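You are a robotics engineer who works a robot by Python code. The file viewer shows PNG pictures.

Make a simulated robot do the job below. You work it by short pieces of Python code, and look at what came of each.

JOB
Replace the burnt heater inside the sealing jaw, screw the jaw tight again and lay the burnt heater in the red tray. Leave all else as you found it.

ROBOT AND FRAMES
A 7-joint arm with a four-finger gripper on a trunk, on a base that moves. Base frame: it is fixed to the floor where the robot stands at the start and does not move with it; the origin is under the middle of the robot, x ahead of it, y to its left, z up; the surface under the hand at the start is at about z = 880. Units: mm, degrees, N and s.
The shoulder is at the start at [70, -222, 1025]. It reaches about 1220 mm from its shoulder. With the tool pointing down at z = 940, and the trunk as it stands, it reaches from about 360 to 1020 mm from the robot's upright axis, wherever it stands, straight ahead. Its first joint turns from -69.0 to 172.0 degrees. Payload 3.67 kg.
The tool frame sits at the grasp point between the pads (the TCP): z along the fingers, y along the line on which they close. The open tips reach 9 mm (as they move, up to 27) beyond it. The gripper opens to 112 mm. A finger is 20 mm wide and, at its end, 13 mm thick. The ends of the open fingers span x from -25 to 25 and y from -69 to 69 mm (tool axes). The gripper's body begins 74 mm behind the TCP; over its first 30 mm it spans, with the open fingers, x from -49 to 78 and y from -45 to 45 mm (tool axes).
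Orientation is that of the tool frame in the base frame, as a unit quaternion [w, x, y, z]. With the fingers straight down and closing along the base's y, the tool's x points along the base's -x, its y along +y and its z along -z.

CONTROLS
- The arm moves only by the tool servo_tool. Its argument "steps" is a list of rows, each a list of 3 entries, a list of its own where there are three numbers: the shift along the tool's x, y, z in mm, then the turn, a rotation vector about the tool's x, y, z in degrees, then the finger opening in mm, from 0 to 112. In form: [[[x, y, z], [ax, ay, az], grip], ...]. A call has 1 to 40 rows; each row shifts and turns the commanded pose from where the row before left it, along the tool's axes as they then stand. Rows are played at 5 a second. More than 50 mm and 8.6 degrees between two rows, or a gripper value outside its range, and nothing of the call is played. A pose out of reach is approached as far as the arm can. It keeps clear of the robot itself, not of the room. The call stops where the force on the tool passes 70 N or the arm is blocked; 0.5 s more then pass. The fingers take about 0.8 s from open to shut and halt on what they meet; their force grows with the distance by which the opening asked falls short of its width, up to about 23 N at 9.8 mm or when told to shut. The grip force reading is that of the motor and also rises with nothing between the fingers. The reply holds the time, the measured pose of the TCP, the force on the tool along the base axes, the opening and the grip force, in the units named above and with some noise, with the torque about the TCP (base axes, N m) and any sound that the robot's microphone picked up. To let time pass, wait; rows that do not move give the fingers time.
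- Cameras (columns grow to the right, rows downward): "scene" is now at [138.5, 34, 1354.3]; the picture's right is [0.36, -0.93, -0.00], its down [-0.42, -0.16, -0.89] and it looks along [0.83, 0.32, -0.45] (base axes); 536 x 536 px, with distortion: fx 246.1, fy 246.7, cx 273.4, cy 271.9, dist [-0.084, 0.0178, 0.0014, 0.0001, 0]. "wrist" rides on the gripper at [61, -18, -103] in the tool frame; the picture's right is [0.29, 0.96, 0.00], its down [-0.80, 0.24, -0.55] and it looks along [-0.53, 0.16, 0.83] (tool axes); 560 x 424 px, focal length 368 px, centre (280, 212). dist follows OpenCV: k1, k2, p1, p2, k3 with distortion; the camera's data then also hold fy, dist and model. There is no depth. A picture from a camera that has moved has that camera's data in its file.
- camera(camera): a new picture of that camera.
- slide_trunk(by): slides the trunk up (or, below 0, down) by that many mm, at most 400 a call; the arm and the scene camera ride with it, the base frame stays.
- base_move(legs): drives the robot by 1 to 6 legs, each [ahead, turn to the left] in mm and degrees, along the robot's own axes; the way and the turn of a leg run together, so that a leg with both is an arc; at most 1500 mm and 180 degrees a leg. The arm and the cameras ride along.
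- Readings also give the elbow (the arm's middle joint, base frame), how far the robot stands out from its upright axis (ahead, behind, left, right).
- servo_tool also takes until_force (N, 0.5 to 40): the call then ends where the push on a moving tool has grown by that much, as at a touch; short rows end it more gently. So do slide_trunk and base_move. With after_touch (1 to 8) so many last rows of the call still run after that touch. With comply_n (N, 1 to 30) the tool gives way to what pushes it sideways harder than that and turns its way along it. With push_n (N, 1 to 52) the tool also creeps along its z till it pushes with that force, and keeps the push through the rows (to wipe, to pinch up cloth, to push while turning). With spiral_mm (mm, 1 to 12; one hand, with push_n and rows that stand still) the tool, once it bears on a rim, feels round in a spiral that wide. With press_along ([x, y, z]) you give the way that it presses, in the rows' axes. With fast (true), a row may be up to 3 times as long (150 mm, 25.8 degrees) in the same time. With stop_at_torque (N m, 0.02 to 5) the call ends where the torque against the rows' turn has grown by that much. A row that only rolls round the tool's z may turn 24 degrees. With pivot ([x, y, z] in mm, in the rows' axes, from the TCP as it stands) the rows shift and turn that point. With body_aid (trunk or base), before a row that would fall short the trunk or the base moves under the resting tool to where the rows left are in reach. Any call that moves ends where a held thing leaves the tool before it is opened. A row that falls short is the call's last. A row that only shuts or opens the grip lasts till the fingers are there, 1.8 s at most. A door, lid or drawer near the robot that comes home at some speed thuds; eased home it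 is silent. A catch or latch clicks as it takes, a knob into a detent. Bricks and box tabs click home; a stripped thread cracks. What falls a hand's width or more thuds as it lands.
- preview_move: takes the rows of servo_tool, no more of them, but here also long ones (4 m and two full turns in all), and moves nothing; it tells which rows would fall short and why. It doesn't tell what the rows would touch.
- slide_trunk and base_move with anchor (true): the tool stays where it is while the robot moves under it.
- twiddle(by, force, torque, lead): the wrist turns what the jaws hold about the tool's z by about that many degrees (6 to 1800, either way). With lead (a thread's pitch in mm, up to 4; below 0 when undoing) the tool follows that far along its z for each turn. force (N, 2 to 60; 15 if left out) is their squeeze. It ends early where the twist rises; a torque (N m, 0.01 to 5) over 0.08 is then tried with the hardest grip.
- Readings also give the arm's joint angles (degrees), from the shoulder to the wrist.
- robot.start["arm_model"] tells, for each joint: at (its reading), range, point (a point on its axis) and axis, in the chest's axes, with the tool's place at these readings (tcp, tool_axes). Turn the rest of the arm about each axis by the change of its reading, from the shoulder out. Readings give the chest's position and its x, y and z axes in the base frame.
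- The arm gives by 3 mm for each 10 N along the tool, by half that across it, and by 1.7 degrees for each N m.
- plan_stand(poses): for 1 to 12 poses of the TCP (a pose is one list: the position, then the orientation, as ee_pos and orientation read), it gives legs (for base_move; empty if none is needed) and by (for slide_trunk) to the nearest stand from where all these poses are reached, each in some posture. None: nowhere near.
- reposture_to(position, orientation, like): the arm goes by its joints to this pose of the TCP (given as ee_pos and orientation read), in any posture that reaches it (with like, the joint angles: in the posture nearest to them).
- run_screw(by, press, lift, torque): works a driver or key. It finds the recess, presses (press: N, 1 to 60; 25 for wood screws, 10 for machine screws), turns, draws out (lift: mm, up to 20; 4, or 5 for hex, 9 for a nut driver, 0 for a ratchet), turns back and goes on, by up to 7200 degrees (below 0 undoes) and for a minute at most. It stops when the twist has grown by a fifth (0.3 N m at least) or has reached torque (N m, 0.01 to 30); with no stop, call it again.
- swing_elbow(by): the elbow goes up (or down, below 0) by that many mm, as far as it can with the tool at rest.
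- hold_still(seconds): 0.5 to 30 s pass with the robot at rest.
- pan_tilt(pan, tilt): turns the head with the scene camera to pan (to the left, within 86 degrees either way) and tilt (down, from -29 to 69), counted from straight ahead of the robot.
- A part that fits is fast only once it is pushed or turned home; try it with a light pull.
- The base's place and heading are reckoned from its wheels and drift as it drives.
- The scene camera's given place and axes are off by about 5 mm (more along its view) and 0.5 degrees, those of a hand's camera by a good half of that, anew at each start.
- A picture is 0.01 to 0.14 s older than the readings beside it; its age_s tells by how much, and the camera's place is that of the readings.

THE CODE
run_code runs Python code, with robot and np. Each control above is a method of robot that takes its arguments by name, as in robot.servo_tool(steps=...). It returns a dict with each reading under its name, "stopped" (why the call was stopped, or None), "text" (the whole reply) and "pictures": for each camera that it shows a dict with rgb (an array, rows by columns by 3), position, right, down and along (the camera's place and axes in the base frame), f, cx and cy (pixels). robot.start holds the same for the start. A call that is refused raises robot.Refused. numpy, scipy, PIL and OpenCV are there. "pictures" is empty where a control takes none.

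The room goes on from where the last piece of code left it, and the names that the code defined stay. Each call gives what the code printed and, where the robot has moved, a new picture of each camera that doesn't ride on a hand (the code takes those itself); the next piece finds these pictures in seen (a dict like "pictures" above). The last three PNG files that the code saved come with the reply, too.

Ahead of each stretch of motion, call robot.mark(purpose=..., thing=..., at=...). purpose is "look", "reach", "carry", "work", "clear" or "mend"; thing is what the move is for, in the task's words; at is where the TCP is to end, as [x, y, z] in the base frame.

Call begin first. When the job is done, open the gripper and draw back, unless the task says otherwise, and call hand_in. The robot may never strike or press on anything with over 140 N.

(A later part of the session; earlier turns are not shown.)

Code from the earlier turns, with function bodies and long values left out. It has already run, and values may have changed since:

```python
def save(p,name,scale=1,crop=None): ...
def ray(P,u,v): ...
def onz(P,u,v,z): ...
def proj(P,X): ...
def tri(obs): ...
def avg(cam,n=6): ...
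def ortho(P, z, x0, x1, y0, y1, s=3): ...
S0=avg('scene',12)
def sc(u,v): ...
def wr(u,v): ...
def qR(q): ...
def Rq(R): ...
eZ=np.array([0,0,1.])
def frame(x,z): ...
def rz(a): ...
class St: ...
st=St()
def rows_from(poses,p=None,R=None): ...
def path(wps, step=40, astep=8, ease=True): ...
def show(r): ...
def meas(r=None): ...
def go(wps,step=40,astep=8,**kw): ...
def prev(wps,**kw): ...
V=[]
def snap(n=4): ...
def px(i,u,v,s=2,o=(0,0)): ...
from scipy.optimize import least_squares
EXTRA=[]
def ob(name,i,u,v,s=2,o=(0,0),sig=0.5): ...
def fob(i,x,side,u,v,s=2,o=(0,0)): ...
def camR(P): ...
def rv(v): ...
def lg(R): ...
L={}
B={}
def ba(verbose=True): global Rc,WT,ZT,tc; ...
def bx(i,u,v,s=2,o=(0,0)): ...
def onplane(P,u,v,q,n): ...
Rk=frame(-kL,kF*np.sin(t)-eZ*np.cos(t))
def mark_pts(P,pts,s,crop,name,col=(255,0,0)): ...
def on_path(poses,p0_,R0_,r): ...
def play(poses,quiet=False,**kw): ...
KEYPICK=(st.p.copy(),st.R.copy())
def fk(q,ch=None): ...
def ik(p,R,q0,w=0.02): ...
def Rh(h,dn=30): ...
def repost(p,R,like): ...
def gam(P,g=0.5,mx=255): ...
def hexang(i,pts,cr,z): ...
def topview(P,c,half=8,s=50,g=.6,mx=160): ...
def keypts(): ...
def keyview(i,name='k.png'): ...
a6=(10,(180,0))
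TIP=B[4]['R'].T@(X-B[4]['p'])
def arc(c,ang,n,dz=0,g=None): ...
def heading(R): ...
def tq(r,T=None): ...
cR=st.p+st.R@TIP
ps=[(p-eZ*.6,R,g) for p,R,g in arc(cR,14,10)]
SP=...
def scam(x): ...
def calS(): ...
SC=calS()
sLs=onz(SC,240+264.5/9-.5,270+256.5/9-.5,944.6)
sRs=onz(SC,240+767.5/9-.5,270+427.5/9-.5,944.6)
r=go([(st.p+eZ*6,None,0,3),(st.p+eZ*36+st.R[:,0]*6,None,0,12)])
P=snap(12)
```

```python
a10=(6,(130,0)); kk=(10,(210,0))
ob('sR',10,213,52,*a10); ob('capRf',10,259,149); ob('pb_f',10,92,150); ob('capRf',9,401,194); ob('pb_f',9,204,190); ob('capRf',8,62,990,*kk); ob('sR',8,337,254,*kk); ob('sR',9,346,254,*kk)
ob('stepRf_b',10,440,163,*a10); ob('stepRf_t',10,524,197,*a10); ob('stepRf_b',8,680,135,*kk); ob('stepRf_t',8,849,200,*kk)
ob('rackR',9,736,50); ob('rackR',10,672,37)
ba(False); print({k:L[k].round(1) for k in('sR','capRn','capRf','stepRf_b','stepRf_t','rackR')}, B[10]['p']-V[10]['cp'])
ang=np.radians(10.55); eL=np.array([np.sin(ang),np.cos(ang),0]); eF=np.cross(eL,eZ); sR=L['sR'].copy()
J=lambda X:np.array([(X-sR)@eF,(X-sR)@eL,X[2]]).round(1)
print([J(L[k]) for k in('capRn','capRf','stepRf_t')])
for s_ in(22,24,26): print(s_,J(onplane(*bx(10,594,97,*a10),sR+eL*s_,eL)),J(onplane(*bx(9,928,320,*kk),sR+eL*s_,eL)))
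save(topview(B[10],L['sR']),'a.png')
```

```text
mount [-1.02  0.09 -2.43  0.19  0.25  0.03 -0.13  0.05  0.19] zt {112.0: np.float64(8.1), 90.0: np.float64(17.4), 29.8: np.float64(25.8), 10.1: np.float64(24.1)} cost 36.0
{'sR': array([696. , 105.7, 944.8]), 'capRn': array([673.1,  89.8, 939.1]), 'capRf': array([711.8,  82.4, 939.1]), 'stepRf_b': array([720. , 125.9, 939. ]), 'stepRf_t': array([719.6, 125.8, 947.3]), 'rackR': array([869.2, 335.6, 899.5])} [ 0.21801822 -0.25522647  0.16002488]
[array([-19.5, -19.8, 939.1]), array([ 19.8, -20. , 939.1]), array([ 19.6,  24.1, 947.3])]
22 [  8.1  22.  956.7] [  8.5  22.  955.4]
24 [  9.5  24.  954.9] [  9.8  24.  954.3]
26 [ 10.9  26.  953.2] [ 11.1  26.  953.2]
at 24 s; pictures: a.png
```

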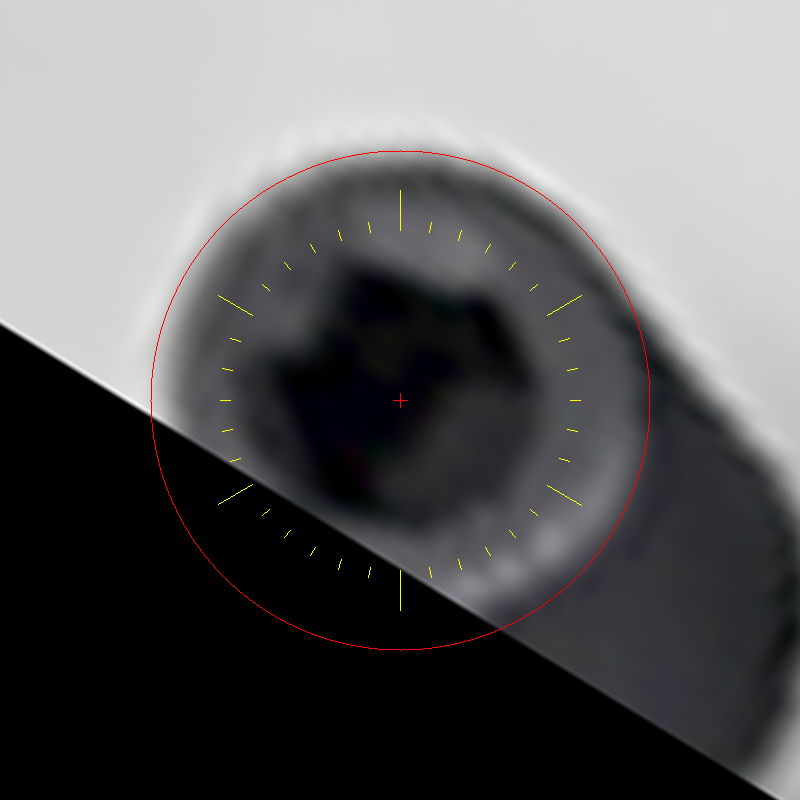

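```python
sL=sR+eL*180; h=19
w_=[(sL+eZ*32-Rh(h)@TIP+Rh(h)[:,0]*12,Rh(h),0)]
pr_=robot.preview_move(steps=rows_from(path(w_,step=28))); print(pr_['text'])
if 'every row' in pr_['text']:
    r=go(w_,step=28)
    P=snap(16); save(P,'w.png',2); save(gam(P,.6,200),'a.png',6,(100,0,270,130))
```

```text
every row is in reach
{'t': 26.8, 'ee_pos': [722.5, 250.8, 1018.3], 'wrist_force': [0.0, 0.8, -0.6], 'moment': [-0.01, -0.03, 0.01], 'width': 5.7, 'grip_force': 21.6, 'joint angles': [144.3, -4.0, 50.1, 110.2, 56.3, 42.1, 31.4], 'stopped': None}
   joints allow a turn about the tool's z of: [230.0, -50.0]
   err [-0.3  1.  -0.8] [ 0.1   0.05 -0.13]
view 11
at 27 s; pictures: scene, w.png, a.png
```

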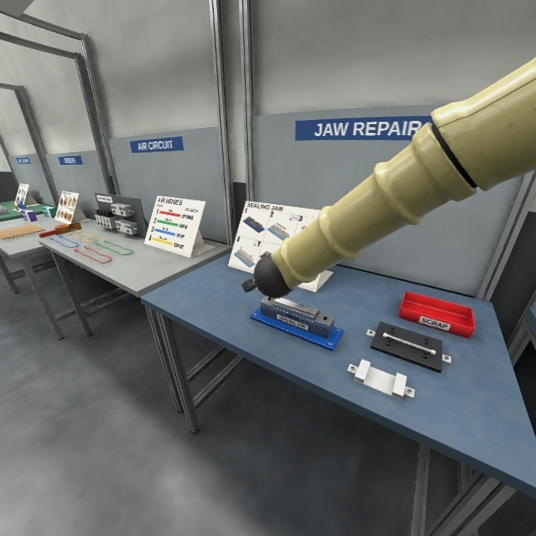

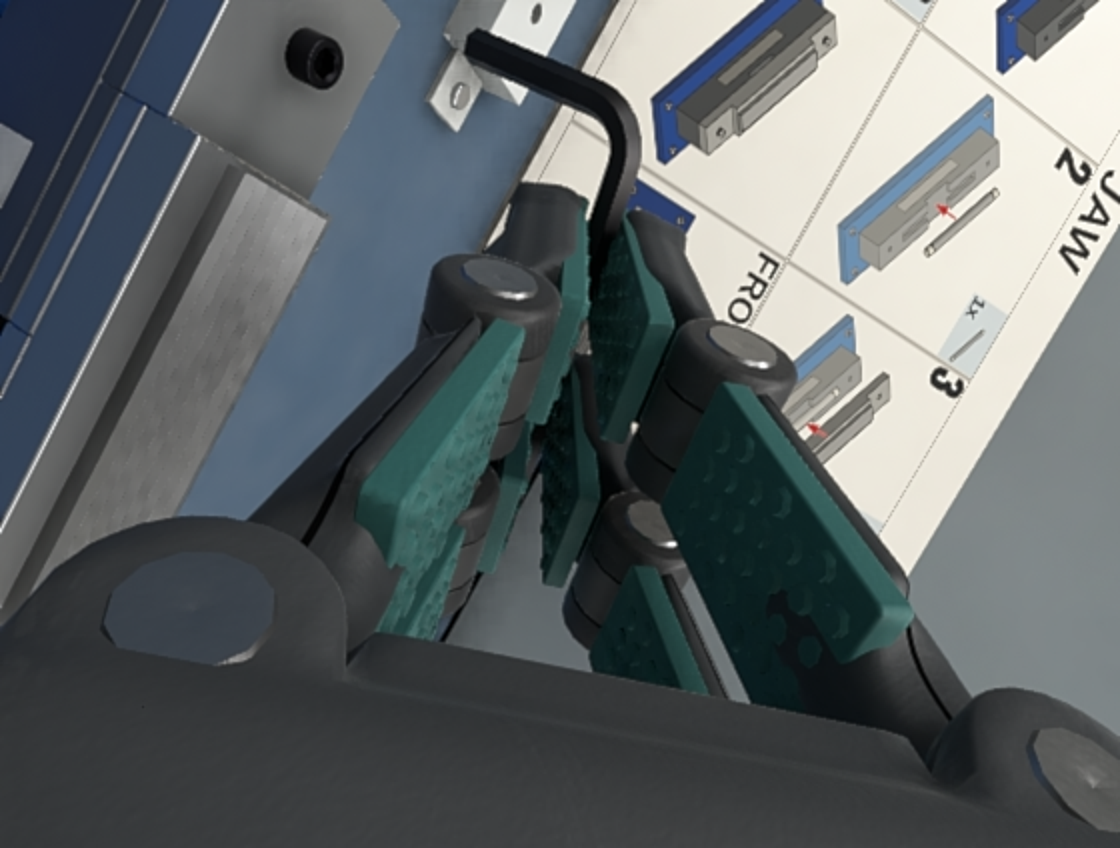

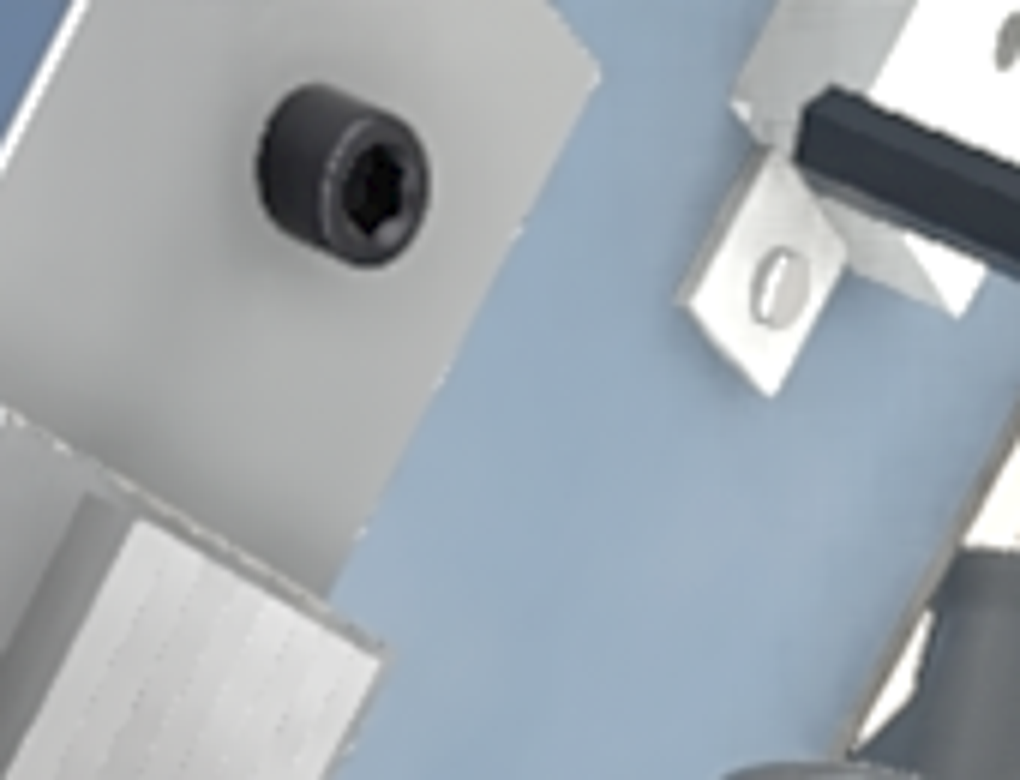

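```python
a11=(6,(100,0))
ob('rackR',11,536,13); ob('racktab_f',11,771,398,*a11); ob('racktab_f',10,602,85);ob('racktab_f',9,662,106)
ob('rack_Rf',11,959,318,*a11); ob('rack_Rf',10,639,96); ob('rack_Rf',9,703,112)
ba(False); print(B[11]['p']-V[11]['cp'],L['rackR'],L['rack_Rf'],L['racktab_f'])
X=onz(*bx(11,373,188,*a11),sR[2]); print(X,J(X),J(onz(*bx(11,603,74,*a11),939)),J(onz(*bx(11,200,136),947.2)),J(onz(*bx(11,170,117),939)))
hexang(11,[(380,143),(402,165),(397,208),(368,234),(347,213),(350,167)],a11,sR[2])
save(topview(B[11],X),'a.png')
```

```text
mount [-1.03  0.09 -2.43  0.19  0.25  0.03 -0.13  0.05  0.19] zt {112.0: np.float64(8.1), 90.0: np.float64(17.4), 29.8: np.float64(25.8), 10.1: np.float64(24.1)} cost 44.1
[ 0.03638638 -0.48052389  0.25610045] [870.40452733 337.24602355 898.66719574] [885.57293282 307.10772823 898.41194521] [870.39931721 286.96129458 886.40224869]
[729.47998194 281.03475976 944.79993664] [9.000e-01 1.785e+02 9.448e+02] [ 21.4 198.2 939. ] [-18.4 153.9 947.2] [-18.1 154.3 939. ]
centre [729.59 281.04] corner angle 50.9 r 2.64 rms 0.12
at 27 s; pictures: a.png
```

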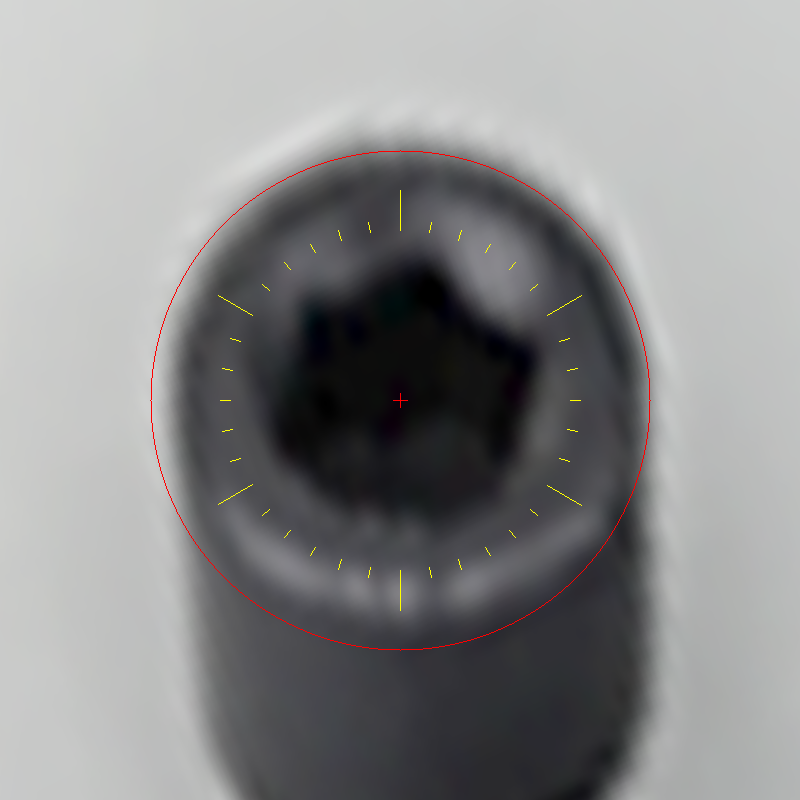

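```python
for i in(8,9): print(B[i]['R'].T@(sR-eZ*3.4-B[i]['p']))
X4=onz(*bx(4,264,227,*kk),L['five'][2]-2.6); TIP=B[4]['R'].T@(X4-B[4]['p']); print(TIP)
sL=np.array([729.3,281.0,sR[2]]); h=19.5
r=go([(sL+eZ*12-Rh(h)@TIP,Rh(h),0,12),(sL+eZ*3.5-Rh(h)@TIP,Rh(h),0,4)])
P=snap(12); save(gam(P,.6,200),'a.png',10,(180,0,290,100)); save(P,'w.png',2)
```

```text
[ 41.35516987 -28.58525159  34.43839904]
[ 41.19485731 -28.44894422  35.96333685]
[ 41.09171845 -28.43092032  35.08086998]
{'t': 28.3, 'ee_pos': [728.6, 237.4, 990.2], 'wrist_force': [0.1, 0.0, 0.1], 'moment': [-0.02, 0.03, -0.02], 'width': 5.7, 'grip_force': 21.5, 'joint angles': [141.5, -3.1, 49.0, 111.5, 51.1, 43.0, 34.2], 'stopped': None}
   joints allow a turn about the tool's z of: [240.0, -40.0]
   err [ 0.8  0.5 -0.3] [ 0.19  0.14 -0.01]
view 12
at 28 s; pictures: scene, a.png, w.png
```

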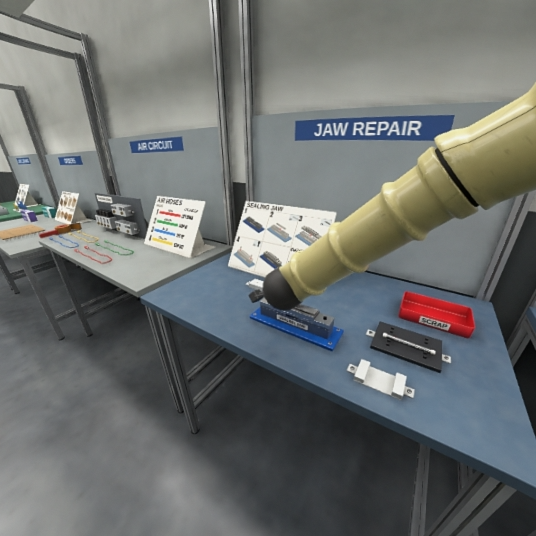

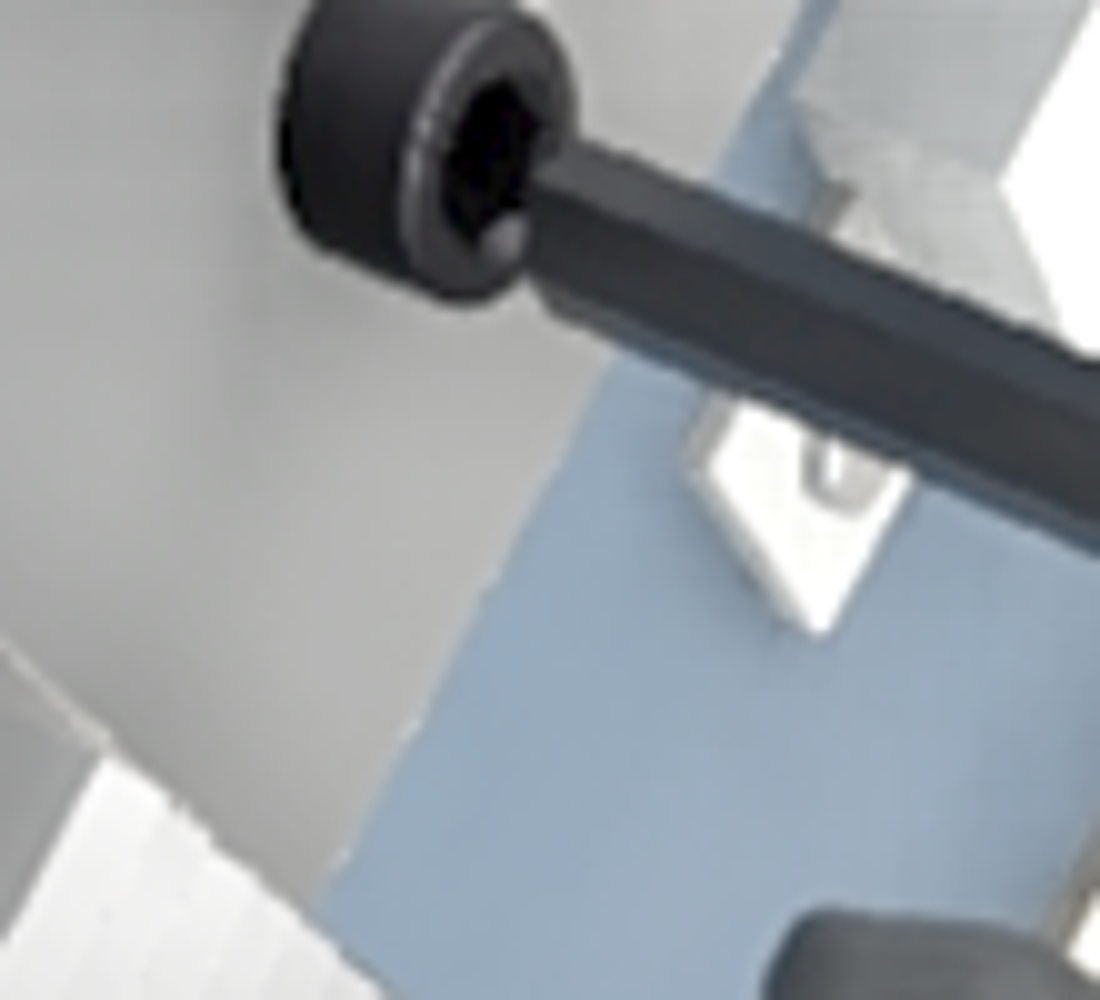

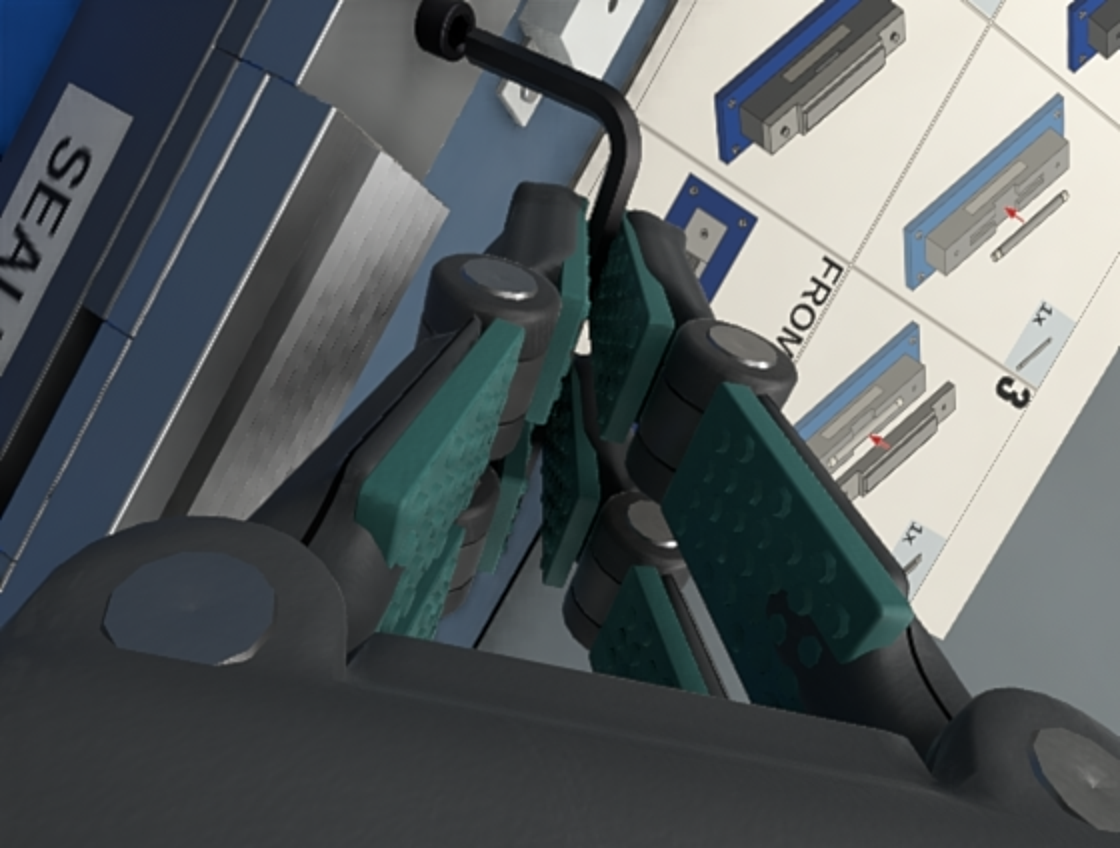

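```python
ob('sL',11,373,188,*a11,sig=.3); ob('sL',12,488,155,*a6,sig=.3)
ob('stepLn_t',11,200,136);ob('stepLn_t',12,336,108);ob('stepLn_b',11,170,117);ob('stepLn_b',12,297,86)
ob('ribLn',11,137,519,*a11);ob('ribLn',12,103,757,*a6);ob('ribLf',11,381,658,*a11);ob('ribLf',12,450,210)
ob('racktab_f',12,821,638,*a6); ob('lineL',11,103,79);ob('lineL',12,217,47);ob('lineL2',11,147,106);ob('lineL2',12,270,74)
EXTRA.append(lambda X:[(X['sL'][2]-X['sR'][2])/.1,(X['stepLn_b'][2]-X['capRn'][2])/.1,(X['stepLn_t'][2]-X['stepRf_t'][2])/.1,(X['stepRf_b'][2]-X['capRn'][2])/.1,(X['ribLn'][2]-X['ribLf'][2])/.1,(X['racktab_f'][2]-X['tab_n'][2])/.3,(X['rackR'][2]-X['rack_Rf'][2])/.2])
ba(False); print({k:L[k].round(1) for k in('sR','sL','stepLn_t','ribLn','racktab_f','rackR')}); 
for i in(11,12): print(B[i]['p']-V[i]['cp'],lg(B[i]['R']@V[i]['cR'].T))
X4=onz(*bx(4,264,227,*kk),L['five'][2]-2.6); TIP=B[4]['R'].T@(X4-B[4]['p']); print(TIP)
d=L['sL']-(B[12]['p']+B[12]['R']@TIP); print('screw - tip',d, rz(h).T@d)
d6=L['sR']-(B[6]['p']+B[6]['R']@TIP); print('ref',rz(h).T@d6)
```

```text
mount [-1.01  0.36 -2.38  0.3   0.21  0.04 -0.15  0.05  0.14] zt {112.0: np.float64(8.1), 90.0: np.float64(17.3), 29.8: np.float64(25.7), 10.1: np.float64(24.0)} cost 53.5
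{'sR': array([695.6, 105.2, 945.2]), 'sL': array([728.8, 281.8, 945.2]), 'stepLn_t': array([705.3, 261.2, 947.8]), 'ribLn': array([711.6, 258.5, 953. ]), 'racktab_f': array([872.9, 288. , 884.1]), 'rackR': array([872.3, 338.5, 897. ])}
[0.00475528 0.3940013  0.10477686] [ 0.14258095  0.06497065 -0.14891142]
[ 1.08568944 -0.2083932  -0.47060959] [0.27950165 0.17115855 0.02689439]
[ 41.10159821 -28.38436715  34.44049711]
screw - tip [-0.97654369  0.98316587 -3.15967275] [-0.59234308  1.25274993 -3.15967275]
ref [ 0.78603543 -0.09155053 -3.80792808]
at 28 s; pictures: none, as the robot has not moved
```

```python
d=rz(h)@np.array([-0.5,1.25,-3.2])
robot.mark(purpose='work',thing='left screw: set the key in and loosen',at=list(st.p+[d[0],d[1],-7]))
base=st.p+[d[0],d[1],0]; z0=st.p[2]+d[2]
r=go([(base-eZ*1.5,None,0,2),(base-eZ*8.5,None,0,1)],until_force=4)
print('depth',z0-st.p[2]); tq(r)
P=snap(8); save(gam(P,.6,200),'a.png',10,(180,0,290,100))
```

```text
{'t': 30.5, 'ee_pos': [728.4, 237.0, 986.1], 'wrist_force': [-0.3, 0.8, -0.4], 'moment': [0.04, 0.0, -0.01], 'width': 5.7, 'grip_force': 21.3, 'joint angles': [140.9, -3.1, 49.1, 111.7, 50.1, 43.7, 35.1], 'stopped': "stopped in row 8: the force on the tool changed by as much as was asked; the commanded pose now lies on the row's line, as far along as the tool got"}
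   joints allow a turn about the tool's z of: [240.0, -40.0] | stopped in row 8: the force on the tool changed by as much as was asked; the commanded pose now lies on the row's line, as far along as the tool got
   err [ 1.5 -0.9  4.1] [ 0.48  0.   -0.14]
depth 1.1499999999999773
  heading meas 19.4 cmd 19.5 F(h) [-0.   0.9 -0.4] M about tip [ 0.02 -0.02 -0.02]
view 13
at 30 s; pictures: scene, a.png
```

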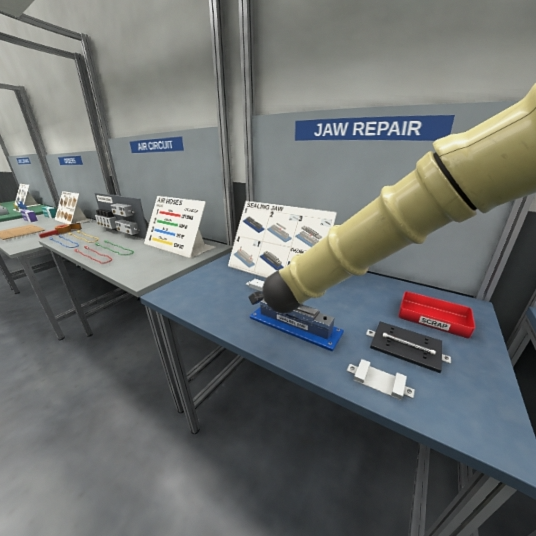

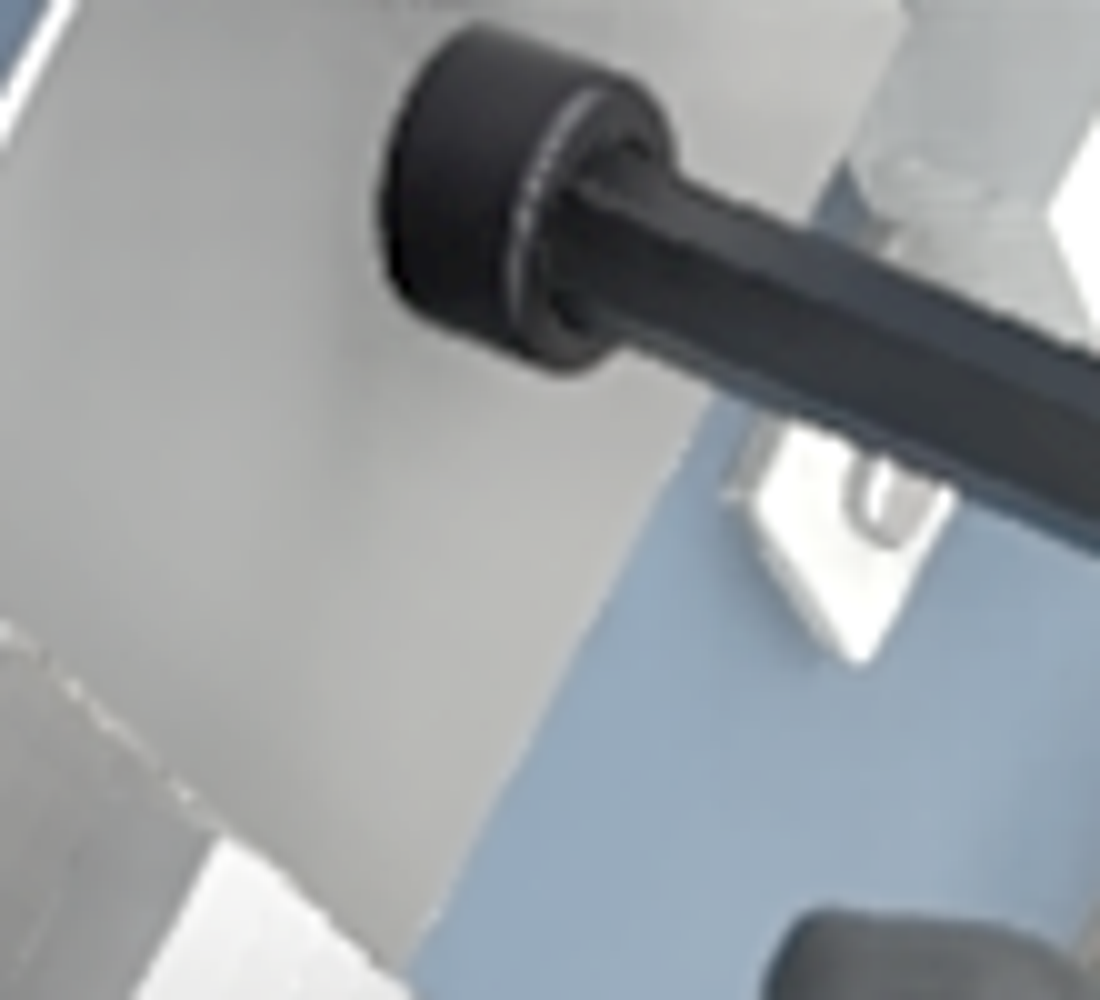

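```python
q=st.p+rz(h)@np.array([-0.2,0.7,0])
r=play([(q,st.R,0),(q-eZ*1,st.R,0),(q-eZ*2,st.R,0),(q-eZ*2.7,st.R,0),(q-eZ*2.7,st.R,0),(q-eZ*2.7,st.R,0)]); tq(r)
P=snap(8); save(gam(P,.6,200),'a.png',10,(180,0,290,100))
```

```text
{'t': 31.7, 'ee_pos': [726.8, 237.7, 983.4], 'wrist_force': [2.4, 0.0, 1.7], 'moment': [0.09, -0.11, -0.09], 'width': 5.7, 'grip_force': 21.2, 'joint angles': [140.8, -3.4, 49.0, 111.8, 49.8, 44.3, 35.3], 'stopped': None}
   mean force: [1.91, -0.26, 2.26] | joints allow a turn about the tool's z of: [240.0, -40.0]
   err [ 0.3 -0.8 -0. ] [ 0.14 -0.31 -0.28]
  heading meas 19.2 cmd 19.5 F(h) [ 1.7 -0.9  2.3] M about tip [-0.01 -0.03 -0.01]
view 14
at 32 s; pictures: scene, a.png
```

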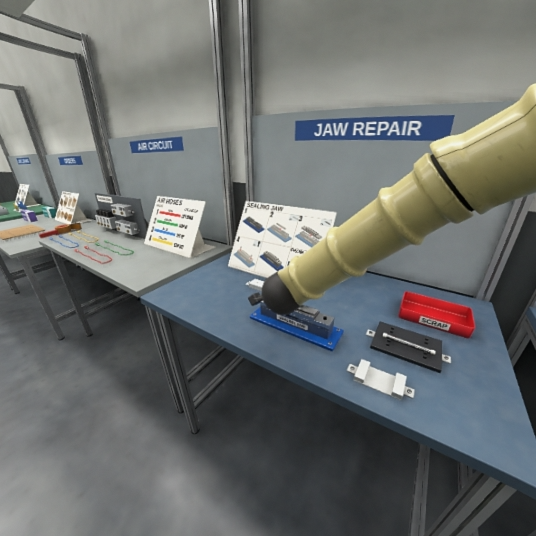

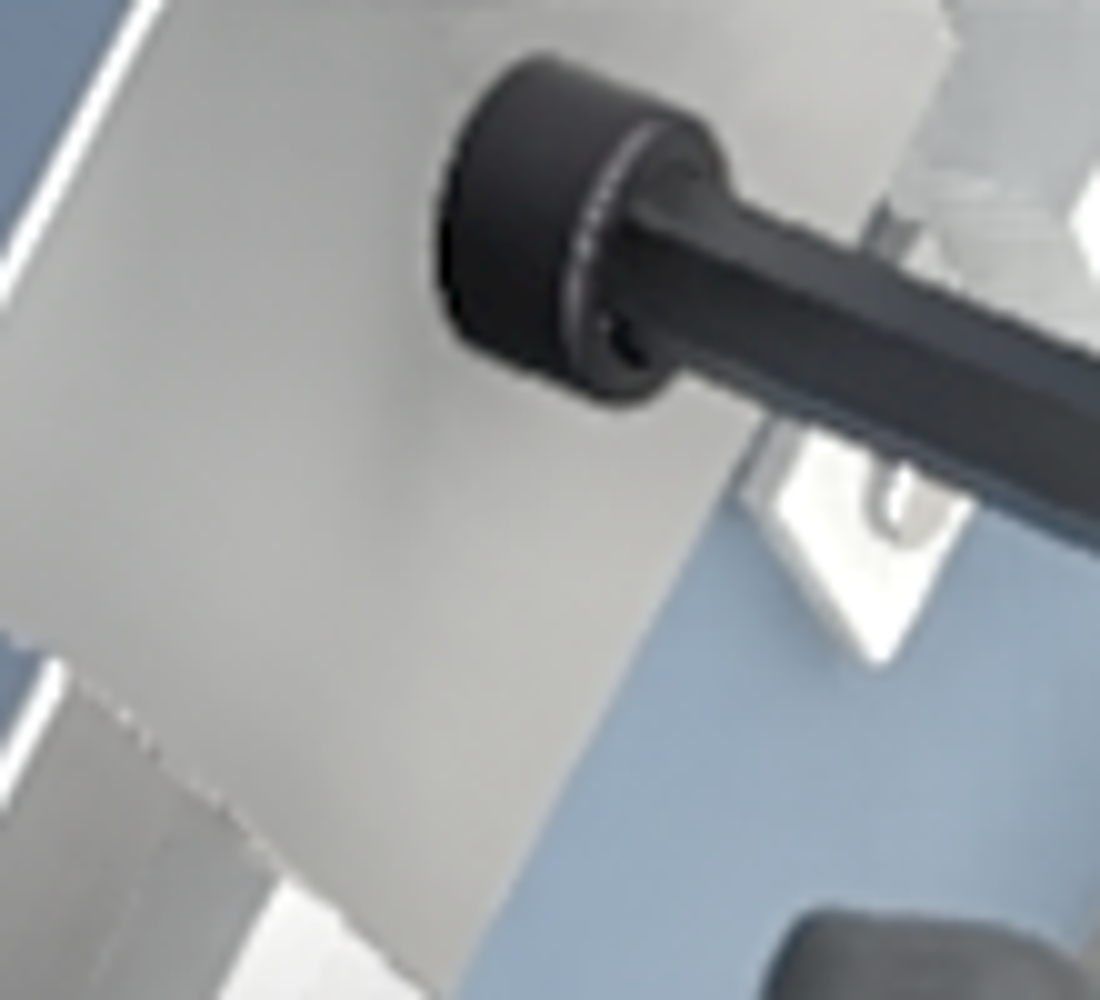

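```python
cL=st.p+st.R@TIP+rz(h)@[0.4,0,0]
first=True
for a,n in((5,3),(1.5,1),(1.5,1),(2,1),(25,7)):
    ps=arc(cL,a,n)
    if first: ps=[(p-eZ*.4+rz(h)@[0.4,0,0],R,g) for p,R,g in ps]; first=False
    r=play(ps,quiet=True,stop_at_torque=0.8); tq(r)
    if r['stopped']: break
show(r)
P=snap(6); _=keyview(len(V)-1); save(P,'w.png',2)
```

```text
heading meas 24.0 cmd 24.5 F(h) [ 1.6 -3.9  4.4] M about tip [-0.    0.01  0.01]
  heading meas 25.8 cmd 26.0 F(h) [ 0.6 -1.8  4.4] M about tip [-0.02  0.03 -0.08]
  heading meas 26.9 cmd 27.5 F(h) [ 0.7 -2.9  3.5] M about tip [ 0.04  0.06 -0.08]
  heading meas 28.9 cmd 29.5 F(h) [ 1.3 -3.4  4.1] M about tip [-0.    0.04 -0.05]
  heading meas 54.1 cmd 54.5 F(h) [ 1.7 -6.2  3.9] M about tip [ 0.08  0.03 -0.05]
{'t': 36.2, 'ee_pos': [752.5, 245.1, 984.3], 'wrist_force': [6.0, -2.3, 3.9], 'moment': [0.07, -0.08, -0.22], 'width': 5.7, 'grip_force': 21.4, 'joint angles': [131.0, 10.2, 50.5, 107.3, 23.4, 14.7, 22.6], 'stopped': None}
   joints allow a turn about the tool's z of: [250.0, -180.0]
view 15
at 36 s; pictures: scene, k.png, w.png
```

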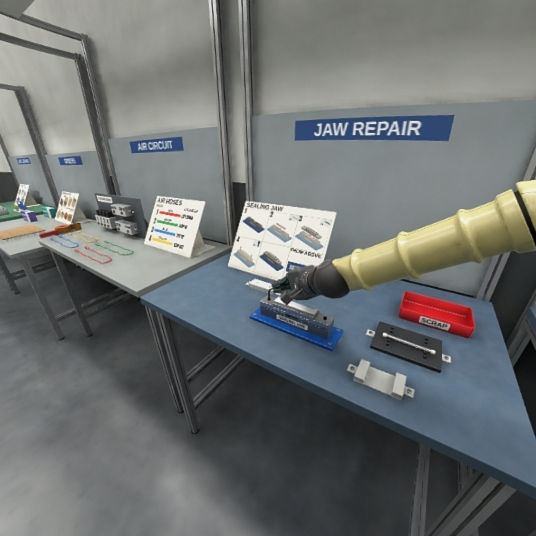

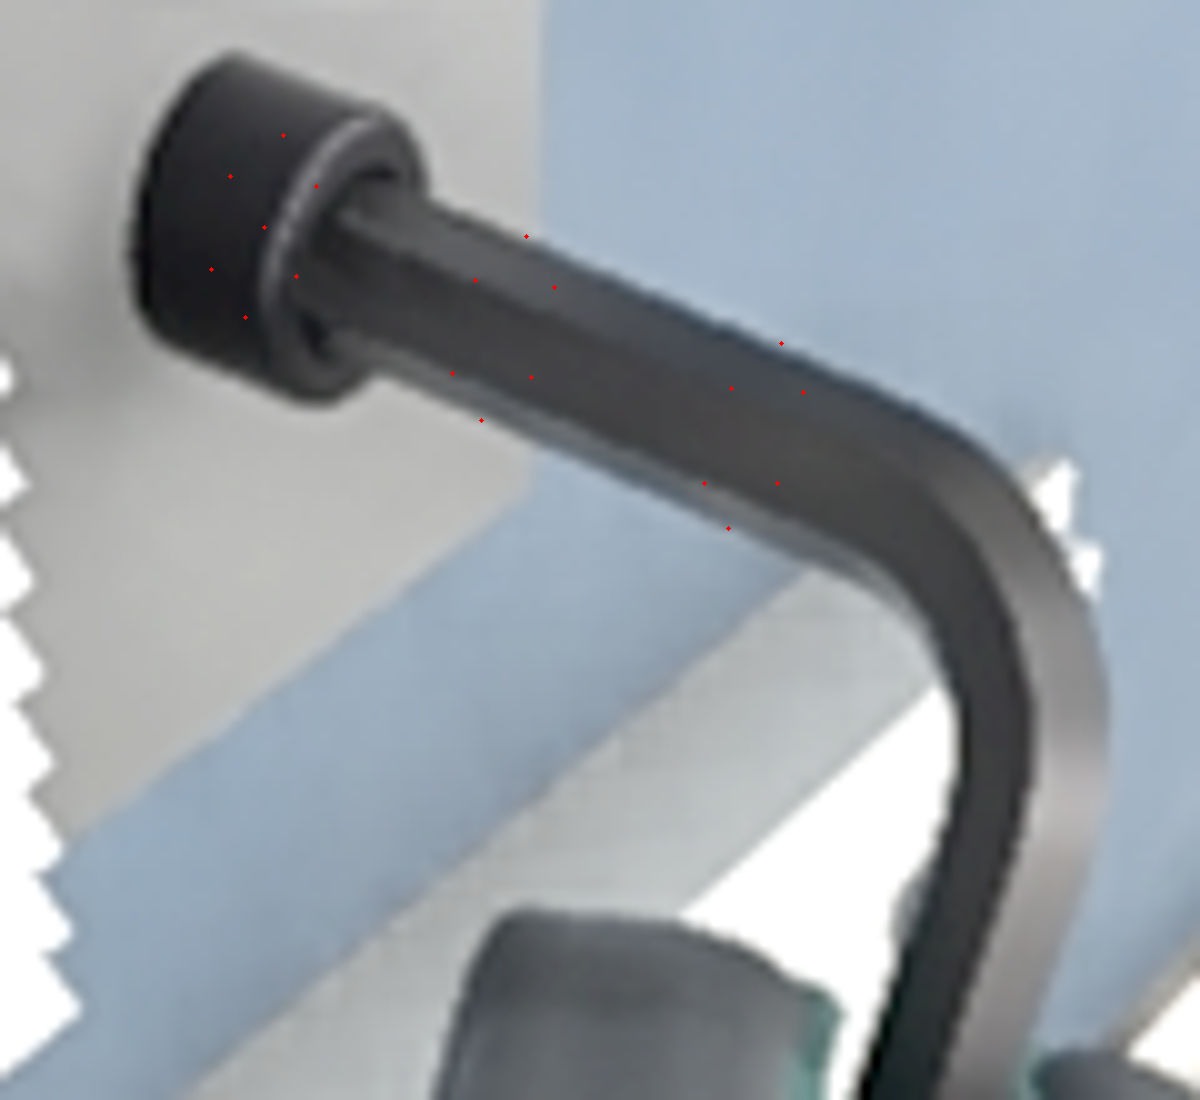

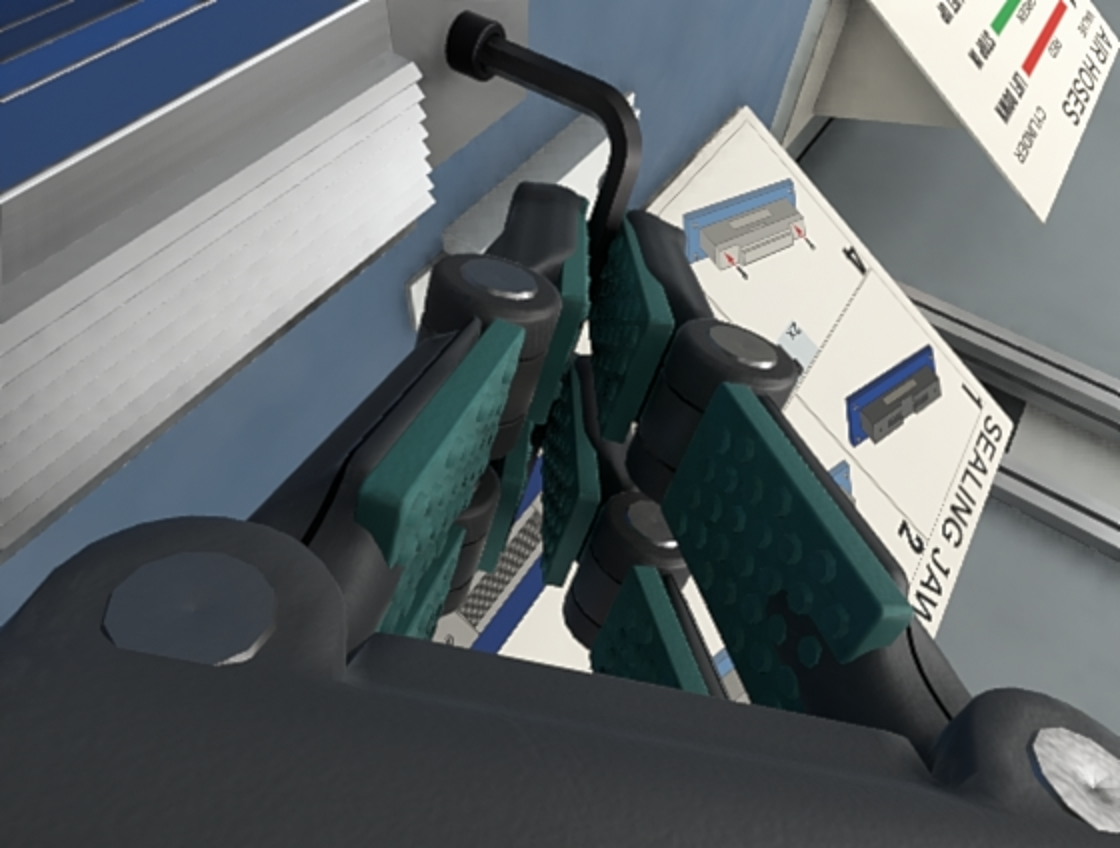

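```python
robot.mark(purpose='carry',thing='hex key back to its holder',at=list(KEYPICK[0]))
xx=st.R[:,0]
r=go([(st.p+eZ*2-xx*.9,None,0,3),(st.p+eZ*6-xx*.9,None,0,4),(st.p+eZ*36+xx*8,None,0,12)])
P=snap(12); save(P,'w.png',2)
pK=KEYPICK[0]+eZ*105+[10,0,0]
qK,e=ik(pK,Rk,[162.5,16.3,39.3,131.0,-72.4,-44.7,5.6]); qa=np.array(st.last['joint angles'])
for t in np.linspace(0,1,11):
    p,R,pts=fk(qa+(qK-qa)*t); print(p.round(),J(p+R@TIP).round(),(p+R@[78,-18,-103]).round(),pts[3].round())
prev([(np.array([690,180,1060.]),Rh(45,40),0),(pK,Rk,0),(KEYPICK[0],Rk,0)])
```

```text
{'t': 37.7, 'ee_pos': [745.3, 251.0, 1019.2], 'wrist_force': [0.4, -0.4, -1.0], 'moment': [-0.02, 0.0, 0.01], 'width': 5.7, 'grip_force': 22.0, 'joint angles': [135.5, 8.9, 49.6, 107.0, 26.4, 11.8, 23.6], 'stopped': None}
   joints allow a turn about the tool's z of: [250.0, -190.0]
   err [-0.5  0.4  0.2] [ 0.02 -0.01 -0.15]
view 16
[ 744.  251. 1016.] [-10. 184. 975.] [ 624.  217. 1052.] [ 449. -274. 1375.]
[ 712.  247. 1021.] [-40. 163. 973.] [ 596.  193. 1049.] [ 433. -281. 1392.]
[ 679.  235. 1019.] [-67. 135. 966.] [ 573.  164. 1043.] [ 415. -288. 1407.]
[ 649.  216. 1013.] [-88. 100. 956.] [ 554.  130. 1038.] [ 397. -295. 1422.]
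[ 623.  189. 1004.] [-101.   59.  946.] [ 541.   93. 1035.] [ 378. -301. 1435.]
[602. 157. 995.] [-106.   13.  938.] [ 532.   54. 1035.] [ 358. -308. 1448.]
[586. 119. 988.] [-104.  -35.  934.] [ 528.   14. 1039.] [ 338. -315. 1459.]
[578.  77. 984.] [-94. -84. 937.] [ 528.  -25. 1049.] [ 317. -322. 1470.]
[574.  34. 986.] [ -80. -132.  947.] [ 529.  -61. 1064.] [ 296. -329. 1479.]
[576.  -9. 994.] [ -62. -176.  967.] [ 532.  -93. 1085.] [ 275. -336. 1488.]
[ 580.  -50. 1010.] [ -43. -215.  995.] [ 533. -120. 1110.] [ 253. -342. 1495.]
every row is in reach
at 38 s; pictures: scene, w.png
```

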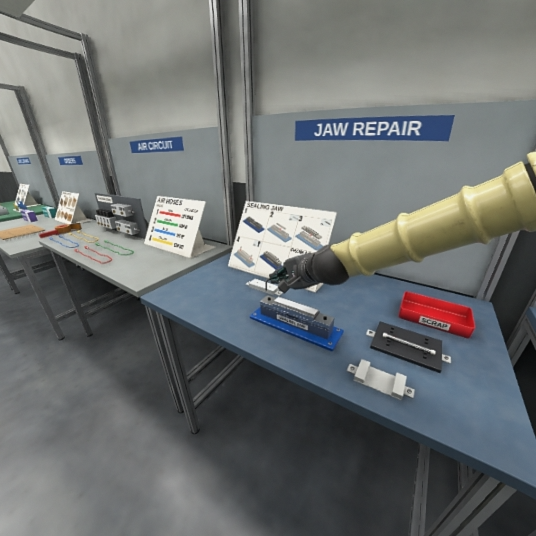

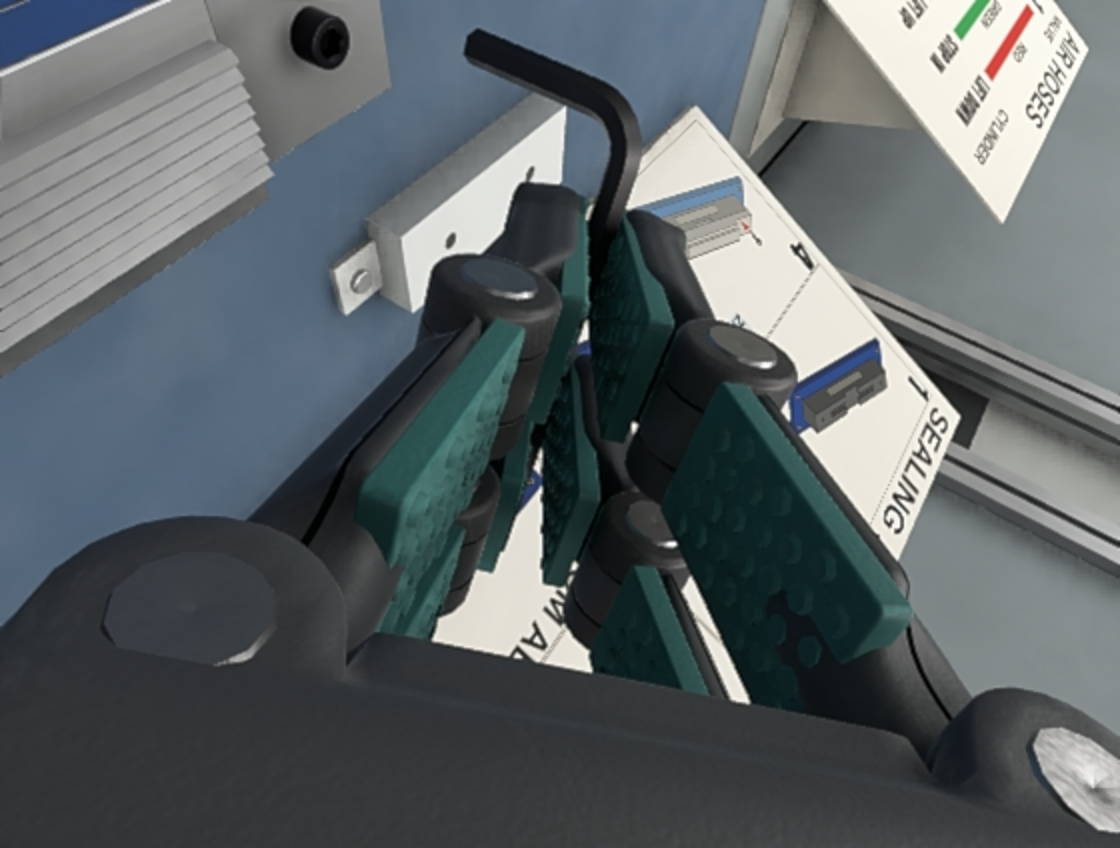

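```python
ob('sL',16,331,43,sig=.6); ob('rackR',16,451,240); ob('rack_Rf',16,413,313); ob('racktab_f',16,346,316); ob('capLf',16,391,88); ob('capLf',11,603,74,*a11); ob('capLf',15,532,490,*kk); ob('sL',15,343,260,*kk)
EXTRA.append(lambda X:[(X['capLf'][2]-X['capRn'][2])/.1])
ba(False); print({k:L[k].round(1) for k in('sR','sL','rackR','capLf')},onz(*bx(16,530,175),L['rackR'][2]))
save(topview(B[16],L['sL']),'a.png')
r=repost(pK,Rk,qK)
if not r['stopped']:
    r=go([(KEYPICK[0]+eZ*15,Rk,0,30),(KEYPICK[0]+eZ*5,Rk,0,5)])
    P=snap(); save(np.hstack([P['rgb'],V[4]['rgb']]),'w.png',1.2)
```

```text
mount [-0.97  0.32 -2.61  0.28  0.22  0.04 -0.13  0.05  0.18] zt {112.0: np.float64(7.9), 90.0: np.float64(17.2), 29.8: np.float64(25.6), 10.1: np.float64(23.9)} cost 58.0
{'sR': array([695.6, 105.2, 945.3]), 'sL': array([729.1, 282.2, 945.3]), 'rackR': array([872.7, 339.3, 897.1]), 'capLf': array([752.4, 297.7, 939.7])} [883.89540896 394.32946687 897.10126811]
{'t': 42.0, 'ee_pos': [581.6, -47.1, 1018.0], 'wrist_force': [1.2, 0.9, -0.5], 'moment': [-0.01, -0.05, -0.01], 'width': 5.7, 'grip_force': 21.5, 'joint angles': [161.3, 17.4, 40.6, 130.9, -73.5, -46.5, 6.1], 'stopped': None}
   err [-0.5  0.3  0.1] [-0.1  -0.02  0.11]
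{'t': 43.6, 'ee_pos': [572.4, -48.2, 917.0], 'wrist_force': [-0.2, -0.8, -0.3], 'moment': [-0.04, 0.0, 0.04], 'width': 5.7, 'grip_force': 21.0, 'joint angles': [153.1, 13.5, 38.2, 135.8, -91.3, -42.7, 24.8], 'stopped': None}
   joints allow a turn about the tool's z of: [140.0, -190.0]
   err [ 0.3 -0.8 -0.9] [-0.06  0.16  0.04]
view 17
at 44 s; pictures: scene, a.png, w.png
```

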